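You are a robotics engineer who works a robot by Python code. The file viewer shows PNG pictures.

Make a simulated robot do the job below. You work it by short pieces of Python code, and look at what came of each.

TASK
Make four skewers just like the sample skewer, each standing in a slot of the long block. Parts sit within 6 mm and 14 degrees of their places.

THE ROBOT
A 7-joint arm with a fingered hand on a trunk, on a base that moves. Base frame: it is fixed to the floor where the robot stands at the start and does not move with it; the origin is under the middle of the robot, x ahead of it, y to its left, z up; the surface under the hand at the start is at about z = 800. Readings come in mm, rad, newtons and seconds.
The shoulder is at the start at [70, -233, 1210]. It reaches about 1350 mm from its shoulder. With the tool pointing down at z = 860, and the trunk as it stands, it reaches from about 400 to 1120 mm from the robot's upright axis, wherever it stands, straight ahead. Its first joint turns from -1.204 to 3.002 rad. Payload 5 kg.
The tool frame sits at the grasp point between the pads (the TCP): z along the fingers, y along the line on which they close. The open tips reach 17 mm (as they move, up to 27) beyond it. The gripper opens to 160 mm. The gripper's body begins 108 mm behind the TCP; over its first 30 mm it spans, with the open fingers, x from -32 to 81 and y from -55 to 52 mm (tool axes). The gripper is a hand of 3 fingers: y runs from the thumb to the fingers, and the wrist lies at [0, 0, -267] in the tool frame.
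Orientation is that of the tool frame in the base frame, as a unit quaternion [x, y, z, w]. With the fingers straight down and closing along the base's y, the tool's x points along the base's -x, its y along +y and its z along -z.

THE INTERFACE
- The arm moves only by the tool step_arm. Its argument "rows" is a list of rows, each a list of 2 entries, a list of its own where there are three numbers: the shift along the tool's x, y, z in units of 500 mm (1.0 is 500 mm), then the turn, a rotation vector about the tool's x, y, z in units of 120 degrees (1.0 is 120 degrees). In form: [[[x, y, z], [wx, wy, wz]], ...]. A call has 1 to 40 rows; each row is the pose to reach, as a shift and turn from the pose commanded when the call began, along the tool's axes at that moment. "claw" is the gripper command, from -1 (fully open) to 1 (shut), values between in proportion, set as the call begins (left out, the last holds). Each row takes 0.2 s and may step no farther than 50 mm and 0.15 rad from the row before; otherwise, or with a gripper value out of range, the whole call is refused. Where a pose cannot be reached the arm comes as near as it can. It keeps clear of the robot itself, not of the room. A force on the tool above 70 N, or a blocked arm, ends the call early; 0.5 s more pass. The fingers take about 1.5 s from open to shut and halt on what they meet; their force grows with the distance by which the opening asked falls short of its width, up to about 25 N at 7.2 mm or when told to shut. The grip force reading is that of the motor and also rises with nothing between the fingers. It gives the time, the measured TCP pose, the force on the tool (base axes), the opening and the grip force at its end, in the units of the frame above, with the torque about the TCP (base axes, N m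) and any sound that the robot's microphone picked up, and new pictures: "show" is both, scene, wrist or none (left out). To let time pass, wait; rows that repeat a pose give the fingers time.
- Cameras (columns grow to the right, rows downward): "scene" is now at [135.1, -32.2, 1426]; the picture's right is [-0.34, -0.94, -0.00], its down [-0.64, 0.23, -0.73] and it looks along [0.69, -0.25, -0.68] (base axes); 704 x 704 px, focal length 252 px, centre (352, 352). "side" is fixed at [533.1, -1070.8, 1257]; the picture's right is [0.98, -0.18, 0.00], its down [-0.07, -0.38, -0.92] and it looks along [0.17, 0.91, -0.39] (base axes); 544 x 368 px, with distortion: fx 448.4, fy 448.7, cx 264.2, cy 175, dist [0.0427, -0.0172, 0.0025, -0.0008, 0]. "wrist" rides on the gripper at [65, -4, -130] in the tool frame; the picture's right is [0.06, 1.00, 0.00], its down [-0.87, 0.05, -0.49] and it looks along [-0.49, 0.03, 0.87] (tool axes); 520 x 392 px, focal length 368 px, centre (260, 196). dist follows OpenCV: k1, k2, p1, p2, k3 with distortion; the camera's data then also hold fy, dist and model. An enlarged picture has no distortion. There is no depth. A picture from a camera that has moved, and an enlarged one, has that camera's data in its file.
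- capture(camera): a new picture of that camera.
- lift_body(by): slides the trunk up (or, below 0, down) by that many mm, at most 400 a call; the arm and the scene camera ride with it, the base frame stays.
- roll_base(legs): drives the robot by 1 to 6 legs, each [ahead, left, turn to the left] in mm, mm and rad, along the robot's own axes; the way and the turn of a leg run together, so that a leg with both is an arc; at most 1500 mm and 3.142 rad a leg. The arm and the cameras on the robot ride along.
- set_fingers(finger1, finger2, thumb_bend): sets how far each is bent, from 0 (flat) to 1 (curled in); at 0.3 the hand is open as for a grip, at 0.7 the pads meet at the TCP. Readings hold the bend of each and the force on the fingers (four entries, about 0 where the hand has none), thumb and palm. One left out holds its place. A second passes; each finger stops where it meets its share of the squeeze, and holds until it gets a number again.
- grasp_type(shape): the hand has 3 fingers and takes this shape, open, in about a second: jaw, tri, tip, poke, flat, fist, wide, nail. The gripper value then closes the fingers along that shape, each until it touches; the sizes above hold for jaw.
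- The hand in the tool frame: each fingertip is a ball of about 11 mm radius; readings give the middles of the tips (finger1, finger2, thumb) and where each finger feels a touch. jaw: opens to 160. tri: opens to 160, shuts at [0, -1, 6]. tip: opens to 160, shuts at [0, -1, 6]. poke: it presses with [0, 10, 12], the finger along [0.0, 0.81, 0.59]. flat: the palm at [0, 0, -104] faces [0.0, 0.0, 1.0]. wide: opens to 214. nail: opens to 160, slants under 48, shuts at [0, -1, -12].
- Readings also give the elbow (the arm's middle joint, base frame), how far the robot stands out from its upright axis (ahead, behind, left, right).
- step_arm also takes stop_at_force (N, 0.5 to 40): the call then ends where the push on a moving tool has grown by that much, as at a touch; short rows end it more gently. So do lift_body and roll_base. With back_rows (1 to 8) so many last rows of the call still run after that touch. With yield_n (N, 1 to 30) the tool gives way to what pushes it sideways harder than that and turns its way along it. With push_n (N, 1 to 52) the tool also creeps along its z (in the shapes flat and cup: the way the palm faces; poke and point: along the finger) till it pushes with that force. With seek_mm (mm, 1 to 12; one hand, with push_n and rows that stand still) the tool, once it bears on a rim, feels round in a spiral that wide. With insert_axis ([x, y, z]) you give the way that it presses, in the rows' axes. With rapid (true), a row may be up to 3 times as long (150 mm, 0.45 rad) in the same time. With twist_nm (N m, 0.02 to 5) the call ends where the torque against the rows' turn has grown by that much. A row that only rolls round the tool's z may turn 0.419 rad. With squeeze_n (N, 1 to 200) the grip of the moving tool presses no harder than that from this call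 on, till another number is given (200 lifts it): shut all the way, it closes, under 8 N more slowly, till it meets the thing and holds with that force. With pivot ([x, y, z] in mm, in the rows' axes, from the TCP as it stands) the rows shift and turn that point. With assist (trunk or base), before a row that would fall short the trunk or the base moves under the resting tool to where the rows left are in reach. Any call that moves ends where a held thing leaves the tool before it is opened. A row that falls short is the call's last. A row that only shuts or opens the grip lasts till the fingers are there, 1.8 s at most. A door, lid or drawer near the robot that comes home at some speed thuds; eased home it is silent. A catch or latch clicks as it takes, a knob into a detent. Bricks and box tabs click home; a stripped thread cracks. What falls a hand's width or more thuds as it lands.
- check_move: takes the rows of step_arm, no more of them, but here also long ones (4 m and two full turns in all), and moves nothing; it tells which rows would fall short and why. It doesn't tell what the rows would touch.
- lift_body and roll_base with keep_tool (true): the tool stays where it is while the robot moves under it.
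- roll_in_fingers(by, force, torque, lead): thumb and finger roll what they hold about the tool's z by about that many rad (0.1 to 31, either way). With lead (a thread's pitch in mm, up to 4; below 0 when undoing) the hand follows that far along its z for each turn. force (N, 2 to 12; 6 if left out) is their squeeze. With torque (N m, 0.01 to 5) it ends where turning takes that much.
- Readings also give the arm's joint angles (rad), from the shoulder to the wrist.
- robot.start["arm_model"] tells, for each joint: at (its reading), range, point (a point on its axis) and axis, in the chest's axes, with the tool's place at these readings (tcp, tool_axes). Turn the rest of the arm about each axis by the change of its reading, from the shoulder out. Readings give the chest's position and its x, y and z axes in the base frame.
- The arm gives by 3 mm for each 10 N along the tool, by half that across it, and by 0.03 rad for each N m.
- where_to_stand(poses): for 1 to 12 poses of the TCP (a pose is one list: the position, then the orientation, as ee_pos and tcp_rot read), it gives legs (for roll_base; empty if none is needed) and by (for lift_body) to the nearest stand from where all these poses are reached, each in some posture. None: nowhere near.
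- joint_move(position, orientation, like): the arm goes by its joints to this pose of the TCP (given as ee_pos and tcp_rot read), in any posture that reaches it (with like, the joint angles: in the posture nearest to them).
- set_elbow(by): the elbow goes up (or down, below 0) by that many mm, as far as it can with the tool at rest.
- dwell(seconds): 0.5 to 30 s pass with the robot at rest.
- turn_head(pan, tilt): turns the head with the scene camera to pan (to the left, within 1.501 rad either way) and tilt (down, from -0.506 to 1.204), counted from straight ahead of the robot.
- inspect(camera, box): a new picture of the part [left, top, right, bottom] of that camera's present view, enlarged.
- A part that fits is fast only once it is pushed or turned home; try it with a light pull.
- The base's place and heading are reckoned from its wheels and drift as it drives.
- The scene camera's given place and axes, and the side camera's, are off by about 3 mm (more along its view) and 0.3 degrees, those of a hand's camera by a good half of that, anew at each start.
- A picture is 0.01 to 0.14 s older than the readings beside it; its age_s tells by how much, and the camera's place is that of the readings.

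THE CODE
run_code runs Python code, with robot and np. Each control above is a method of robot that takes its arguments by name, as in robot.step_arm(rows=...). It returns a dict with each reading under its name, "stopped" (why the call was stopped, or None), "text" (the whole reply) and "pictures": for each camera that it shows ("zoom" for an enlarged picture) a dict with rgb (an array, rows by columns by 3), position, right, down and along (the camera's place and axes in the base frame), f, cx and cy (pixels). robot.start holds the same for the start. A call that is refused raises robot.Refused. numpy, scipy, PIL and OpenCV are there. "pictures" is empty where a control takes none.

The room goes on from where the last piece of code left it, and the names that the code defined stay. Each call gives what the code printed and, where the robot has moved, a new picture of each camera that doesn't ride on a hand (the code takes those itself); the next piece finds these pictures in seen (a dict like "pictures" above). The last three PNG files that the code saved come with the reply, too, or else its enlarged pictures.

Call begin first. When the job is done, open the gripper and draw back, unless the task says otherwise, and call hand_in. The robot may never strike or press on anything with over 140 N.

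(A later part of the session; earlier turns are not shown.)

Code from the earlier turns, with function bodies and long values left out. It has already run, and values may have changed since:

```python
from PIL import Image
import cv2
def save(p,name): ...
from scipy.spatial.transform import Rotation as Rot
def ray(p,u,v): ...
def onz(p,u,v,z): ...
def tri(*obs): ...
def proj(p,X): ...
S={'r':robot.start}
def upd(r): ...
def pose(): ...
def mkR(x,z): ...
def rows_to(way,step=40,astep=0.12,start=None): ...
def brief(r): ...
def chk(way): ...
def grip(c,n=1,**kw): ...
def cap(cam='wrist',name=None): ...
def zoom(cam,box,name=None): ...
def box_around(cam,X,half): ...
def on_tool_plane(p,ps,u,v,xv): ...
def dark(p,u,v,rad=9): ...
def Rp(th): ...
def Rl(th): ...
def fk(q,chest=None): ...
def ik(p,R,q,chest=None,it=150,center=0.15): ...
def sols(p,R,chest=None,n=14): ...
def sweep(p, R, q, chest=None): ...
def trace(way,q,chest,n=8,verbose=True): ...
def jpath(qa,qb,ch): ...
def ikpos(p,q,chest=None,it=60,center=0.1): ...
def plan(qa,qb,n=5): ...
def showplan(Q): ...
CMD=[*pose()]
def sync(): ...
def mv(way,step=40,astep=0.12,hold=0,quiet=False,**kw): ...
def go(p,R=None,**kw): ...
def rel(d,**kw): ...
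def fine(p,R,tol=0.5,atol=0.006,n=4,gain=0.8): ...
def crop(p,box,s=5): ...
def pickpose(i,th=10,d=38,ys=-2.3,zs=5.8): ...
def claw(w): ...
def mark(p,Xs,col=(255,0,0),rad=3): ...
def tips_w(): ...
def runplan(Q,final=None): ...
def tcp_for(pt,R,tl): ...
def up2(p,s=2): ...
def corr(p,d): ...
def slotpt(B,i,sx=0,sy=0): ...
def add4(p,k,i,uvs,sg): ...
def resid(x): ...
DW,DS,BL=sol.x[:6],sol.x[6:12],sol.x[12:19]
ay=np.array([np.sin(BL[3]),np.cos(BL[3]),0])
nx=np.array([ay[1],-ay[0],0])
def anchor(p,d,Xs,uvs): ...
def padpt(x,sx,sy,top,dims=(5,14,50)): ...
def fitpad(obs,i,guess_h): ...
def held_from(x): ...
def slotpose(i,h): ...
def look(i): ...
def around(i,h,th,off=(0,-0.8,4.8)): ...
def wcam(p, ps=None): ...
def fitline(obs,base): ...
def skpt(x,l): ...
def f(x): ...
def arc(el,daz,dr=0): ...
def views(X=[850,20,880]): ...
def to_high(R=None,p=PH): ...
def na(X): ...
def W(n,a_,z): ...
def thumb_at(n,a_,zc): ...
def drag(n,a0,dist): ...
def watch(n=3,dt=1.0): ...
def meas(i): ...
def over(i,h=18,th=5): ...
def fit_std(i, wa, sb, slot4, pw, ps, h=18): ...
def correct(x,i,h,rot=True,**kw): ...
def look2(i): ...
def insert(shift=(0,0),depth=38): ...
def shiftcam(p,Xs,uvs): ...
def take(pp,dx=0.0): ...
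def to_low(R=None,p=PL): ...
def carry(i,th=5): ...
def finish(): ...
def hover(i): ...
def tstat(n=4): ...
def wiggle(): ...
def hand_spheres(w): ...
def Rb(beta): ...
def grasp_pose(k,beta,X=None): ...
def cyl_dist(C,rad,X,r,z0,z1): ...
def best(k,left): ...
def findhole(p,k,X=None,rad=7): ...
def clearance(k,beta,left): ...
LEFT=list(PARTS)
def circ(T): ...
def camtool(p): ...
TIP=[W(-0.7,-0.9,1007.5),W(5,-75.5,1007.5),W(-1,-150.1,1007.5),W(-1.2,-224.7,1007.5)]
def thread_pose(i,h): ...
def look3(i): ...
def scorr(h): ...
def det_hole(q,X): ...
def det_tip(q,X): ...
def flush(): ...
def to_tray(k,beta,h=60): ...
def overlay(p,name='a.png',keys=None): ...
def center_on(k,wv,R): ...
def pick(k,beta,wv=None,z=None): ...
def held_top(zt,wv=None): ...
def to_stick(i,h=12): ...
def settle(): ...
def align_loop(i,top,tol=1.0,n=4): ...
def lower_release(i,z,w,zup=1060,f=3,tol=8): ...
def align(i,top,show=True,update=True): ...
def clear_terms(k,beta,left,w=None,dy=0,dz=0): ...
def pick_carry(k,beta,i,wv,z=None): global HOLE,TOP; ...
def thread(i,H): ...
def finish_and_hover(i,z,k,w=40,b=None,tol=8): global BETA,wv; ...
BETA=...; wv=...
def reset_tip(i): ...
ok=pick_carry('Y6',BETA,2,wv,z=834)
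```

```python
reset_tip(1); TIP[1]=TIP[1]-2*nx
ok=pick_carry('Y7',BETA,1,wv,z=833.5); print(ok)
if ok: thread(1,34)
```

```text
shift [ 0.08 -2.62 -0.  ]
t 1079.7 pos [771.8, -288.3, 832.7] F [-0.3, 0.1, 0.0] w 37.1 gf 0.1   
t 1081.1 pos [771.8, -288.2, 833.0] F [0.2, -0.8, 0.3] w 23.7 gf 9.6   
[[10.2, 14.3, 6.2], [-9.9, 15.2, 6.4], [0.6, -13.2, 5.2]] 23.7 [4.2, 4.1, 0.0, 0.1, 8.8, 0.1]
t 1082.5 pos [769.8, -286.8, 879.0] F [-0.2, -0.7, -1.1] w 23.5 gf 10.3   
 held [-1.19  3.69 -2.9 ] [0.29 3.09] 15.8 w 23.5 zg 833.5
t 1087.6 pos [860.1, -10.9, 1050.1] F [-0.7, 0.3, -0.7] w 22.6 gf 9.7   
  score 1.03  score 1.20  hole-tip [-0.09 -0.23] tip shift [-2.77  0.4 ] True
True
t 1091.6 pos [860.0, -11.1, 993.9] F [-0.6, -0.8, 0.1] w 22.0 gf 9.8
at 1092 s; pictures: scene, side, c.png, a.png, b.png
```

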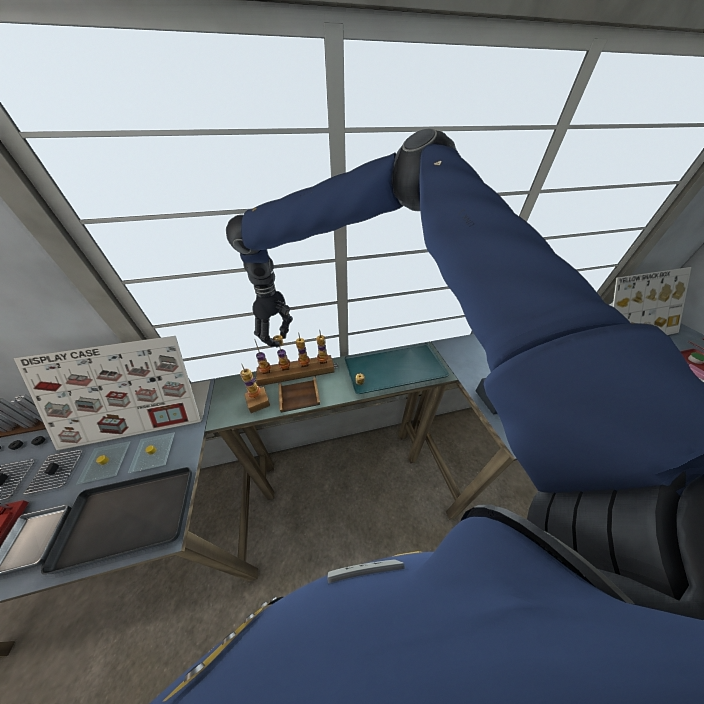

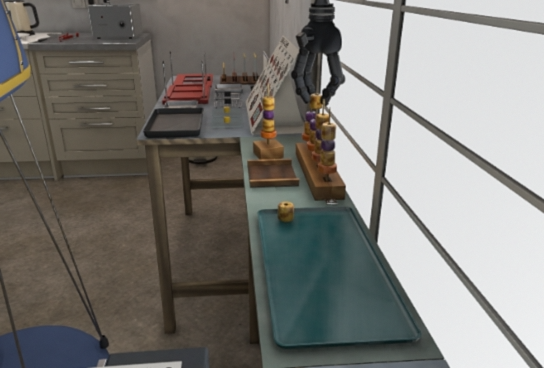

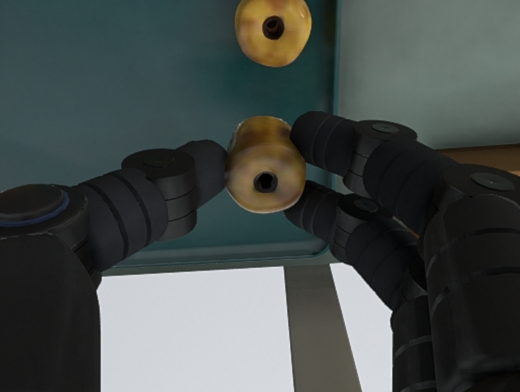

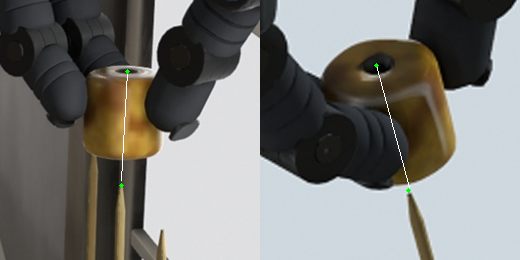

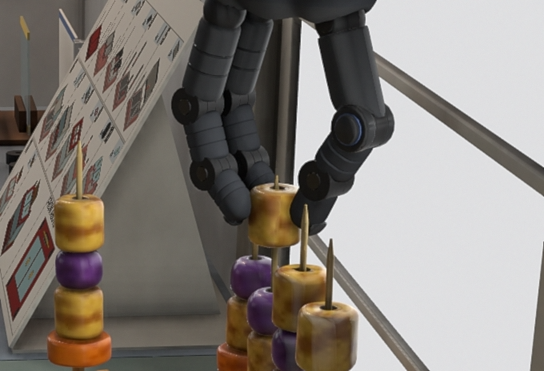

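```python
print([(b,clear_terms('Y8',b,LEFT,37)) for b in (40,70,80,90,100,110)])
finish_and_hover(1,968,'Y8',w=37,b=95)
```

```text
[(40, [('rim', 4.4), ('slot', 91.7), ('mull', 125.9)]), (70, [('rim', 4.5), ('slot', 85.5), ('mull', 103.4)]), (80, [('rim', 6.5), ('slot', 86.6), ('mull', 99.2)]), (90, [('rim', 10.3), ('slot', 89.2), ('mull', 98.0)]), (100, [('rim', 13.2), ('slot', 80.5), ('mull', 99.0)]), (110, [('rim', 13.3), ('slot', 71.6), ('mull', 102.0)])]
t 1093.1 pos [863.1, -11.8, 969.9] F [0.0, 0.7, 0.3] w 22.0 gf 10.2   
t 1094.6 pos [863.0, -11.9, 970.1] F [0.4, 0.4, 0.3] w 39.5 gf 0.1   
t 1098.7 pos [862.3, -13.0, 1060.2] F [-0.3, -0.7, -0.3] w 39.5 gf 0.0   
Y8 95 [('rim', 11.6), ('slot', 85.5), ('mull', 98.3)]
t 1099.5 pos [862.4, -13.1, 1059.8] F [0.1, -0.1, 0.5] w 36.0 gf 0.1   
t 1103.5 pos [725.7, -272.4, 893.0] F [-0.2, -1.0, -0.5] w 36.6 gf 0.1
at 1104 s; pictures: scene, side, b.png, a.png
```

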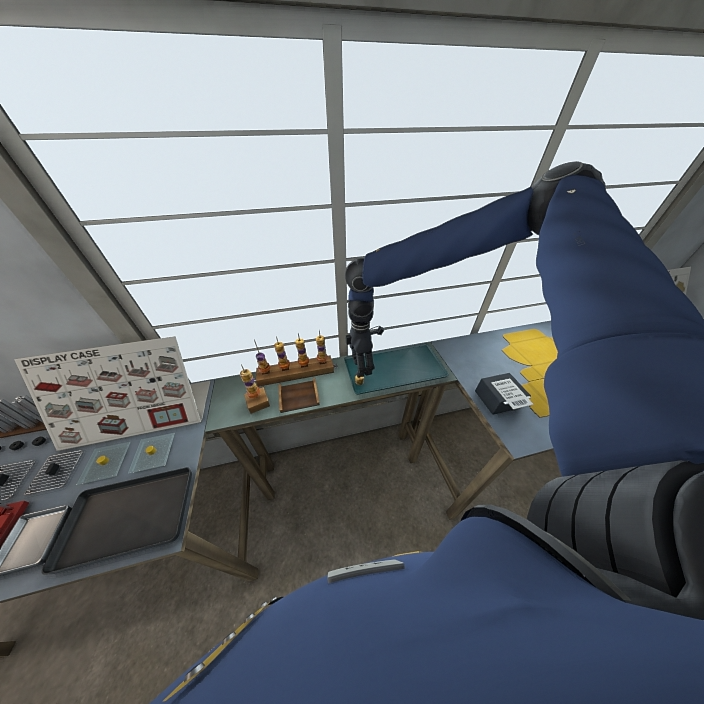

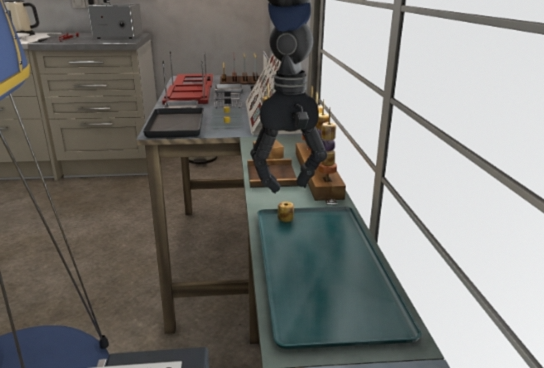

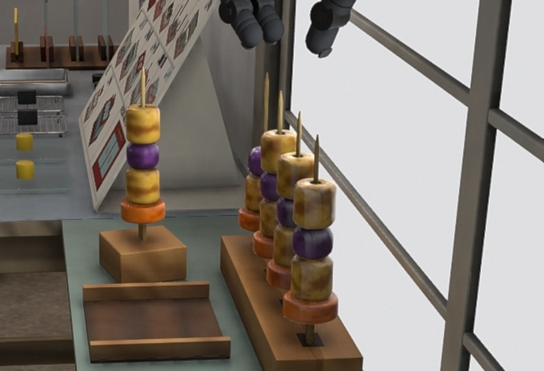

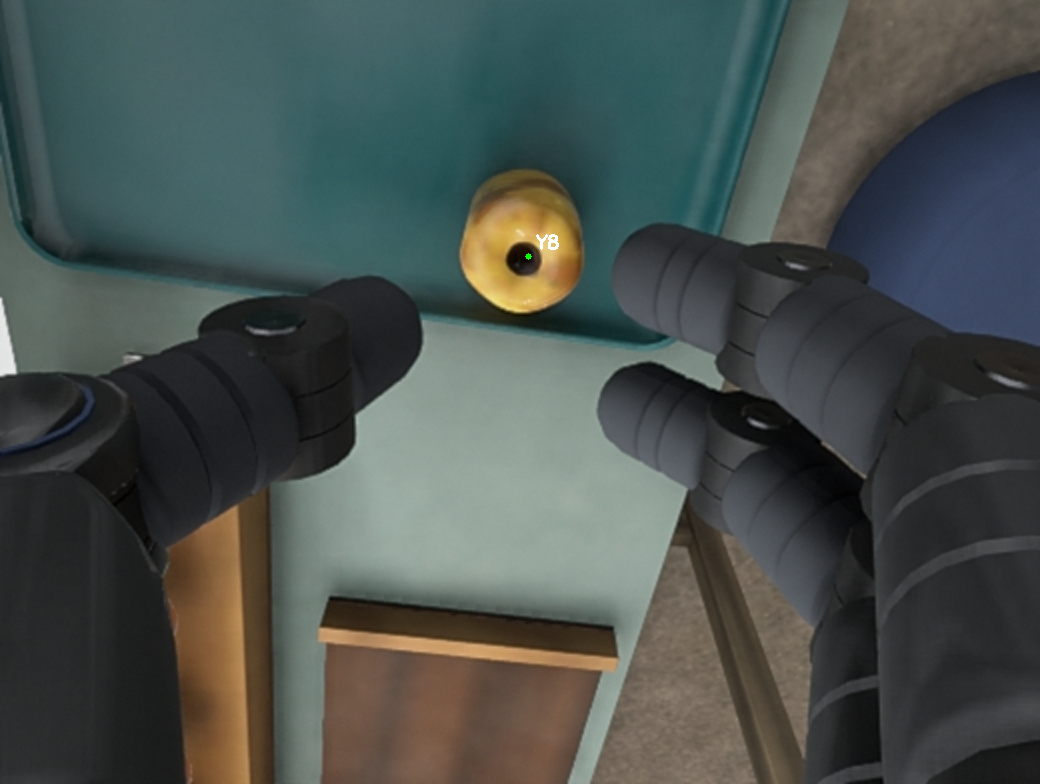

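```python
reset_tip(0); TIP[0]=TIP[0]-1.5*nx
ok=pick_carry('Y8',BETA,0,wv,z=832); print(ok)
if ok: thread(0,34)
```

```text
shift [ 0.44  0.12 -0.  ]
t 1106.7 pos [725.0, -272.3, 833.4] F [-0.6, 0.1, 0.2] w 36.6 gf 0.0   
t 1108.0 pos [724.7, -271.8, 833.4] F [-0.2, -0.3, 0.8] w 23.6 gf 9.8   
[[10.0, 16.6, 5.8], [-8.7, 16.5, 5.9], [0.4, -13.6, 4.8]] 23.6 [4.1, 3.1, 0.0, 0.1, 7.5, 0.0]
t 1109.4 pos [725.1, -272.7, 878.1] F [-0.4, -0.6, -1.0] w 23.8 gf 9.7   
 held [ 0.29  2.37 -4.4 ] [0.8  3.15] 16.2 w 23.8 zg 832.0
t 1115.0 pos [868.8, 65.3, 1050.1] F [0.8, 0.2, -0.3] w 23.7 gf 10.0   
  score 0.91  score 1.07  hole-tip [-1.01  2.71] tip shift [-1.4  -1.18] True
  score 0.91  score 1.06  hole-tip [0.09 1.38] tip shift [-0.08 -0.29] True
  score 0.87  score 1.05  hole-tip [-0.04 -0.33] tip shift [-0.03  0.02] True
True
t 1120.9 pos [868.3, 61.6, 992.5] F [-0.5, -0.1, -0.1] w 23.7 gf 9.9
at 1121 s; pictures: scene, side, c.png, a.png, b.png
```

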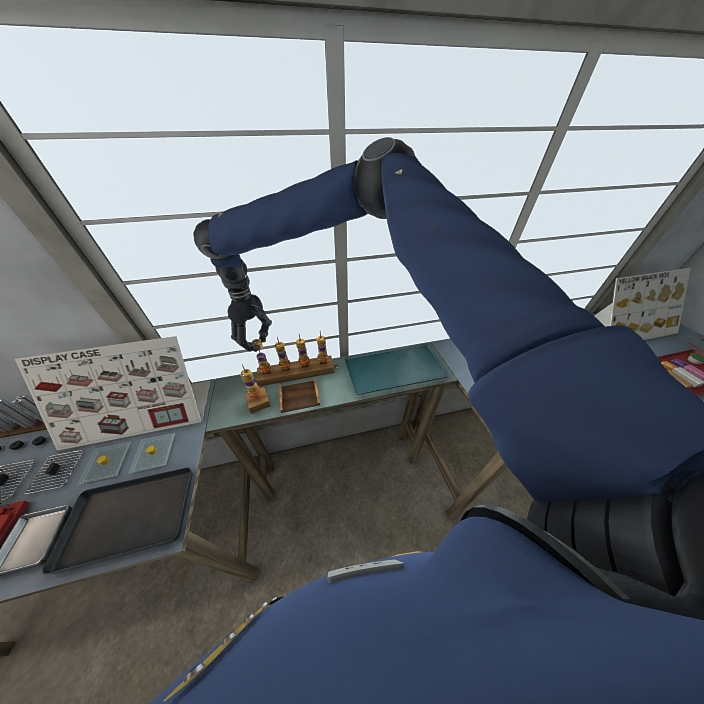

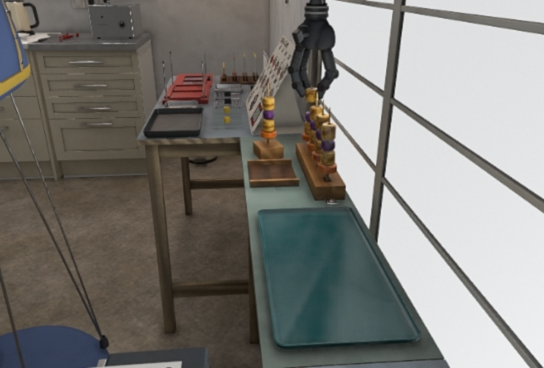

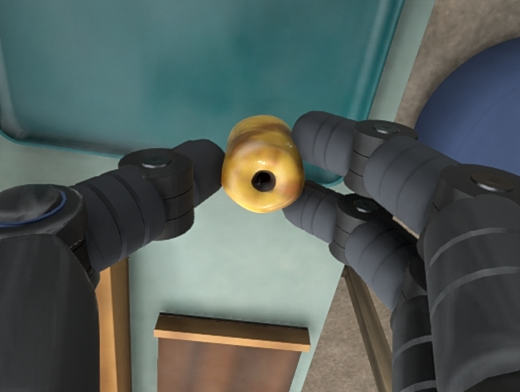

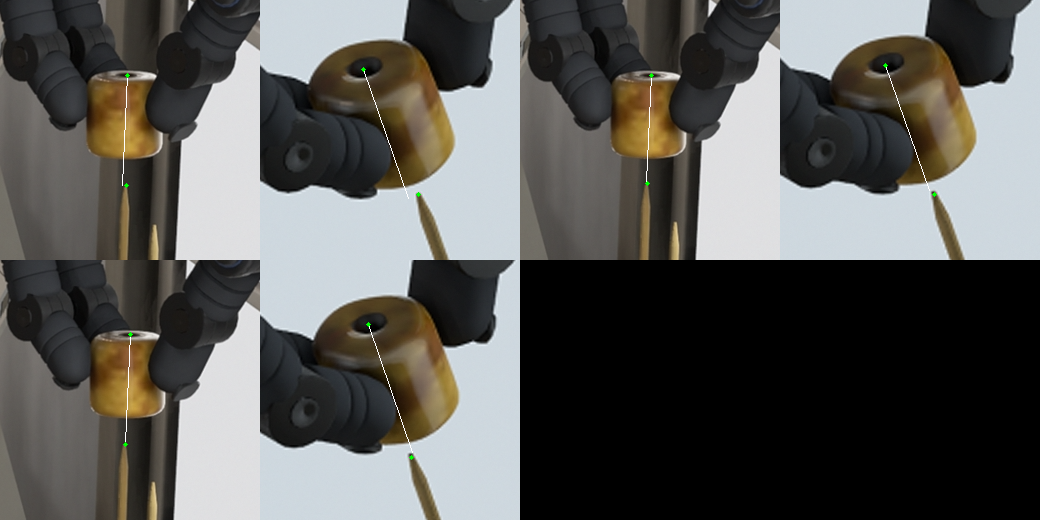

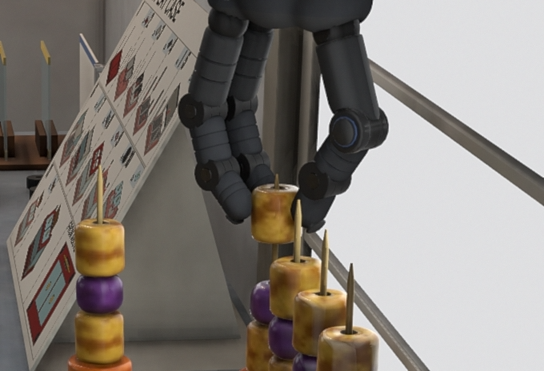

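```python
ok=finish_and_hover(0,967,None)
if ok:
    mv([(CMD[0]+[0,0,25],None),(W(-120,-130,1100),None),(W(-200,-330,1080),None)],step=35)
    settle()
    sc=cap('scene'); u,v=proj(sc,W(-30,-95,915)); h=zoom('scene',[u-58,v-58,u+58,v+58],'a.png')
    zoom('side',box_around('side',W(-50,-75,915),50),'b.png')
```

```text
t 1122.4 pos [869.6, 61.1, 968.2] F [-0.4, 0.3, -1.7] w 23.7 gf 10.0   
t 1124.0 pos [869.7, 61.0, 968.1] F [0.6, -0.1, 0.1] w 39.1 gf 0.1   
t 1128.2 pos [871.1, 61.2, 1061.2] F [0.1, -0.3, -0.4] w 39.2 gf 0.1   
t 1131.5 pos [637.6, -243.7, 1080.0] F [-0.7, 0.5, 0.5] w 39.2 gf 0.0
at 1132 s; pictures: scene, side, a.png, b.png
```

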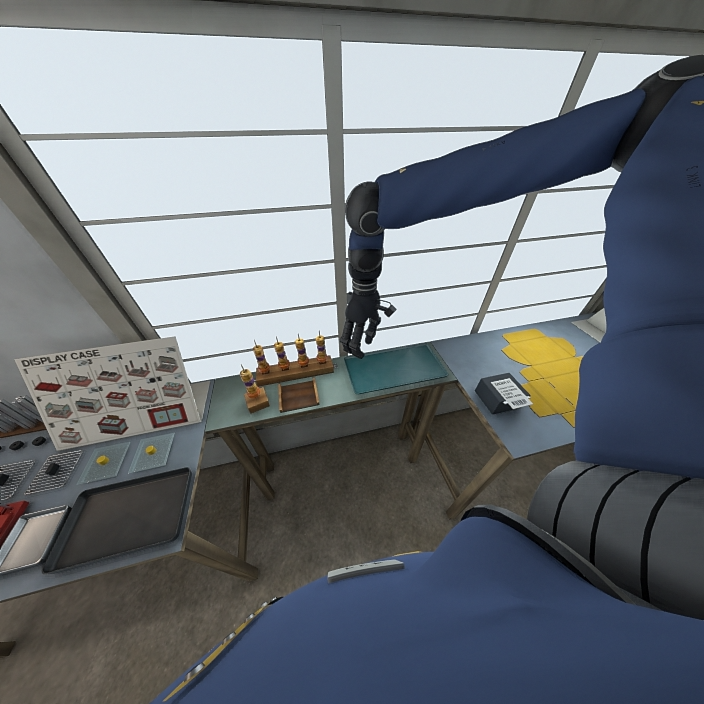

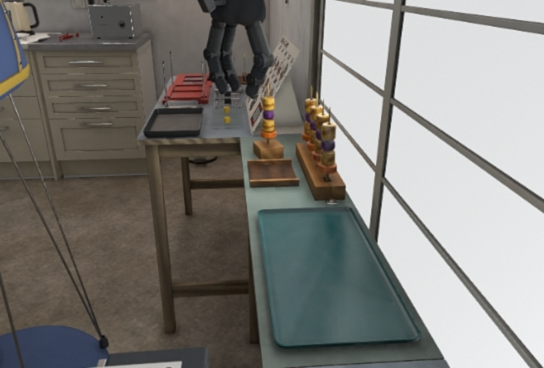

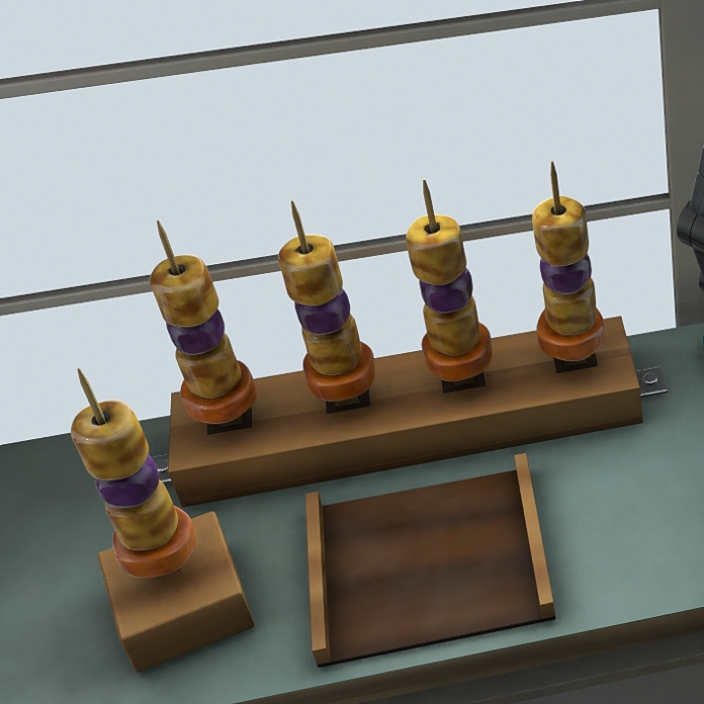

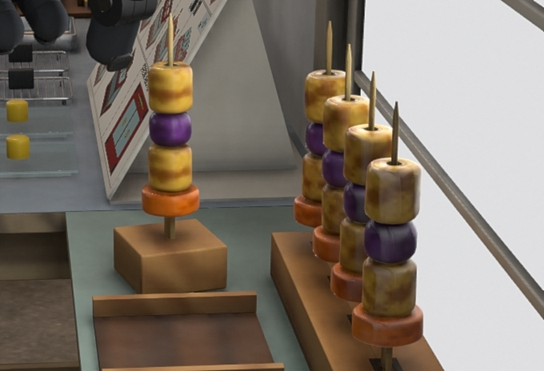

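```python
sb=corr(zoom('side',box_around('side',W(-50,-75,915),50)),DS); hs=scorr(h)
names=['sample','s1','s2','s3','s4']
tA=[(79,369),(158,221),(293,201),(425,180),(553,161)]; hA=[(100,420),(177,271),(304,250),(433,230),(558,210)]
tB=[(170,15),(330,20),(349,43),(373,71),(396,101)]; hB=[(171,65),(328,73),(347,99),(371,128),(394,162)]
def ray(q,uv):
    d=np.array(q['along'])+np.array(q['right'])*(uv[0]-q['cx'])/q['f']+np.array(q['down'])*(uv[1]-q['cy'])/q['f']; return np.array(q['position']),d/np.linalg.norm(d)
def tri2(L):
    A=np.zeros((3,3));b=np.zeros(3)
    for q,uv in L:
        o,d=ray(q,uv); M=np.eye(3)-np.outer(d,d); A+=M; b+=M@o
    return np.linalg.solve(A,b)
for n_,a,b,c,d in zip(names,tA,tB,hA,hB):
    T=tri2([(hs,a),(sb,b)]); Hh=tri2([(hs,c),(sb,d)]); print(n_,'tip',np.round(na(T),1),'top',np.round(na(Hh),1),'tip above top %.1f'%(T[2]-Hh[2]))
Rv=Rot.from_rotvec(-np.radians(40)*ay)*Rb(0)
print(Rv.apply([0,0,1]),Rv.apply([-0.49,0.03,0.87]))
print(chk([(W(-260,-200,1040),Rb(0)),(W(-235,-110,985),Rv)]))
```

```text
sample tip [-114.4   34.2 1006.6] top [-113.8   35.   968.8] tip above top 37.8
s1 tip [  -3.8   -1.1 1008. ] top [ -3.6  -1.7 969.7] tip above top 38.3
s2 tip [  -4.5  -75.2 1008. ] top [ -3.3 -73.7 969.4] tip above top 38.6
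s3 tip [  -3.4 -150.  1007.1] top [  -2.7 -149.   969.2] tip above top 37.9
s4 tip [  -5.  -224.7 1007.3] top [  -3.9 -224.2  969.5] tip above top 37.9
[ 0.64 -0.06 -0.77] [ 0.93 -0.06 -0.35]
every row is in reach
fingertips at the last pose, as now bent (base frame): [[620.0, 8.0, 970.0], [642.0, 6.0, 990.0], [624.0, -55.0, 981.0]]
{'stopped': None, 'text': 'every row is in reach\nfingertips at the last pose, as now bent (base frame): [[620.0, 8.0, 970.0], [642.0, 6.0, 990.0], [624.0, -55.0, 981.0]]', 'every row is in reach': '', 'fingertips at the last pose, as now bent (base frame)': [[620.0, 8.0, 970.0], [642.0, 6.0, 990.0], [624.0, -55.0, 981.0]], 'pictures': {}}
at 1132 s; pictures: scene, side, 1172_zoom.png
```

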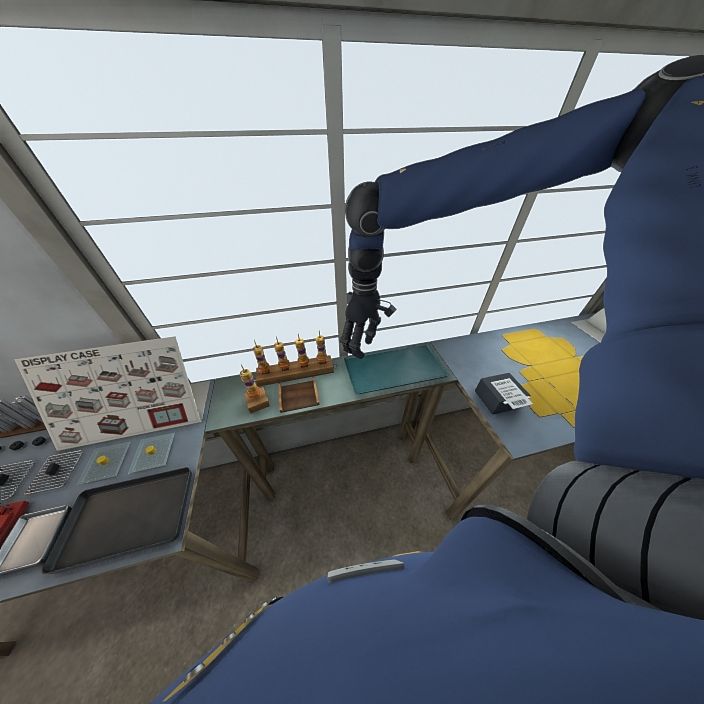

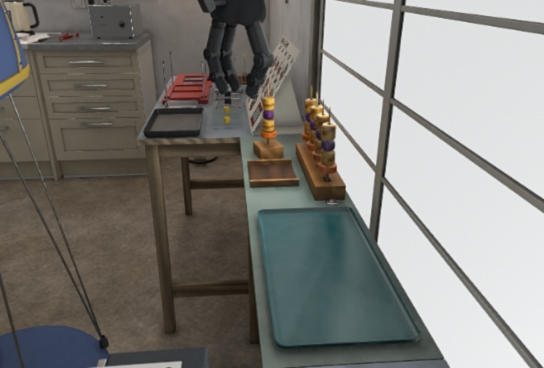

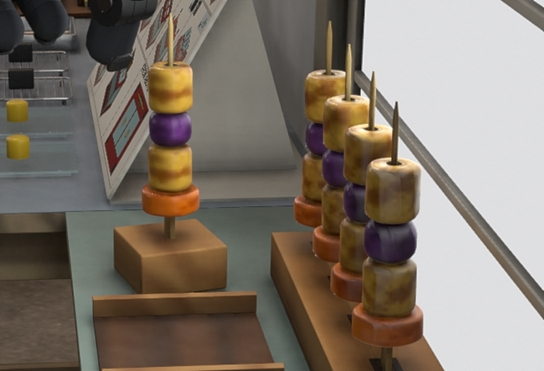

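```python
mv([(W(-280,-200,1050),Rb(0)),(W(-275,-95,1000),Rv)],step=30,astep=0.1)
grip(-1,4); upd(robot.dwell(seconds=2))
wv=cap('wrist'); Image.fromarray(cv2.resize(np.ascontiguousarray(wv['rgb']).astype(np.uint8),None,fx=2,fy=2,interpolation=cv2.INTER_CUBIC)).save('a.png')
u,v=proj(wv,W(-10,-75,910)); zoom('wrist',[u-165,v-124,u+165,v+124],'b.png'); print(S['r']['text'][:330])
```

```text
t 1135.3 pos [585.6, -2.0, 1000.1] F [0.4, -0.1, 0.3] w 39.2 gf 0.1   
t 1137.2 pos [586.3, -3.6, 999.9] F [0.4, -0.2, 0.6] w 160.2 gf 0.1   
time_s: 1139.2
ee_pos: [586.3, -3.5, 999.9]
tcp_rot: [0.044, 0.939, -0.016, 0.342]
ft_force: [-0.2, -0.2, -0.1]
mean force: [0.16, 0.02, 0.01]
wrist_torque: [-0.01, 0.01, -0.03]
width: 160.2
finger_force: 0.1
shape: jaw
bend: [0.3, 0.3, 0.3]
finger forces: [0.0, 0.1, 0.1, 0.0, 0.0, 0.0]
fingertips: [[14.3, 91.7, 6.0], [-15.0, 90
at 1139 s; pictures: scene, side, a.png, b.png
```

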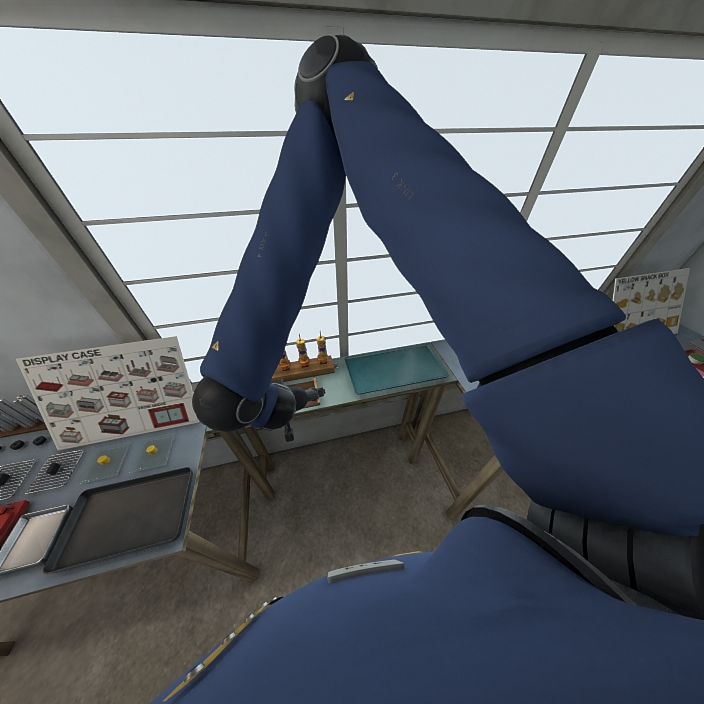

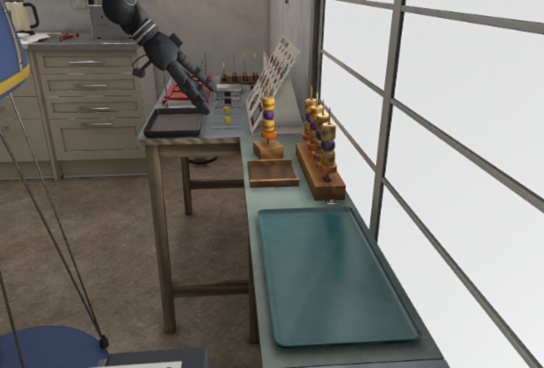

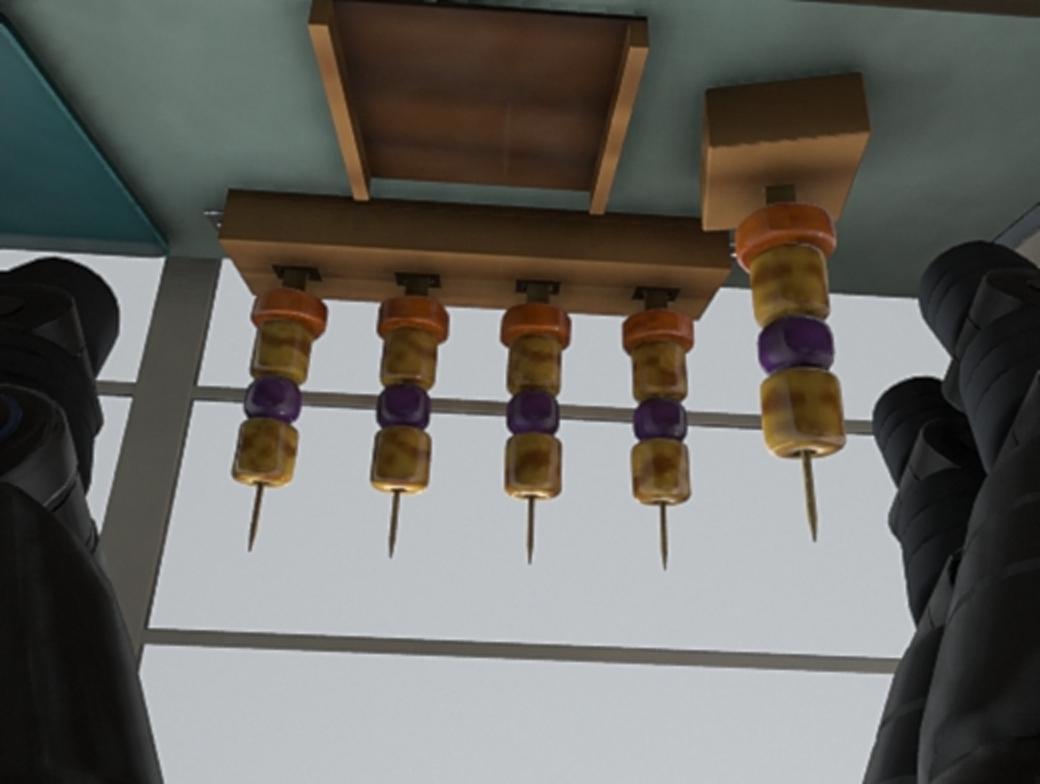

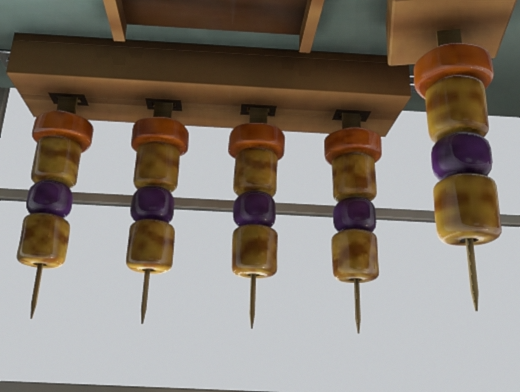

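Request:
hand_in()

```text
Handed in.
```

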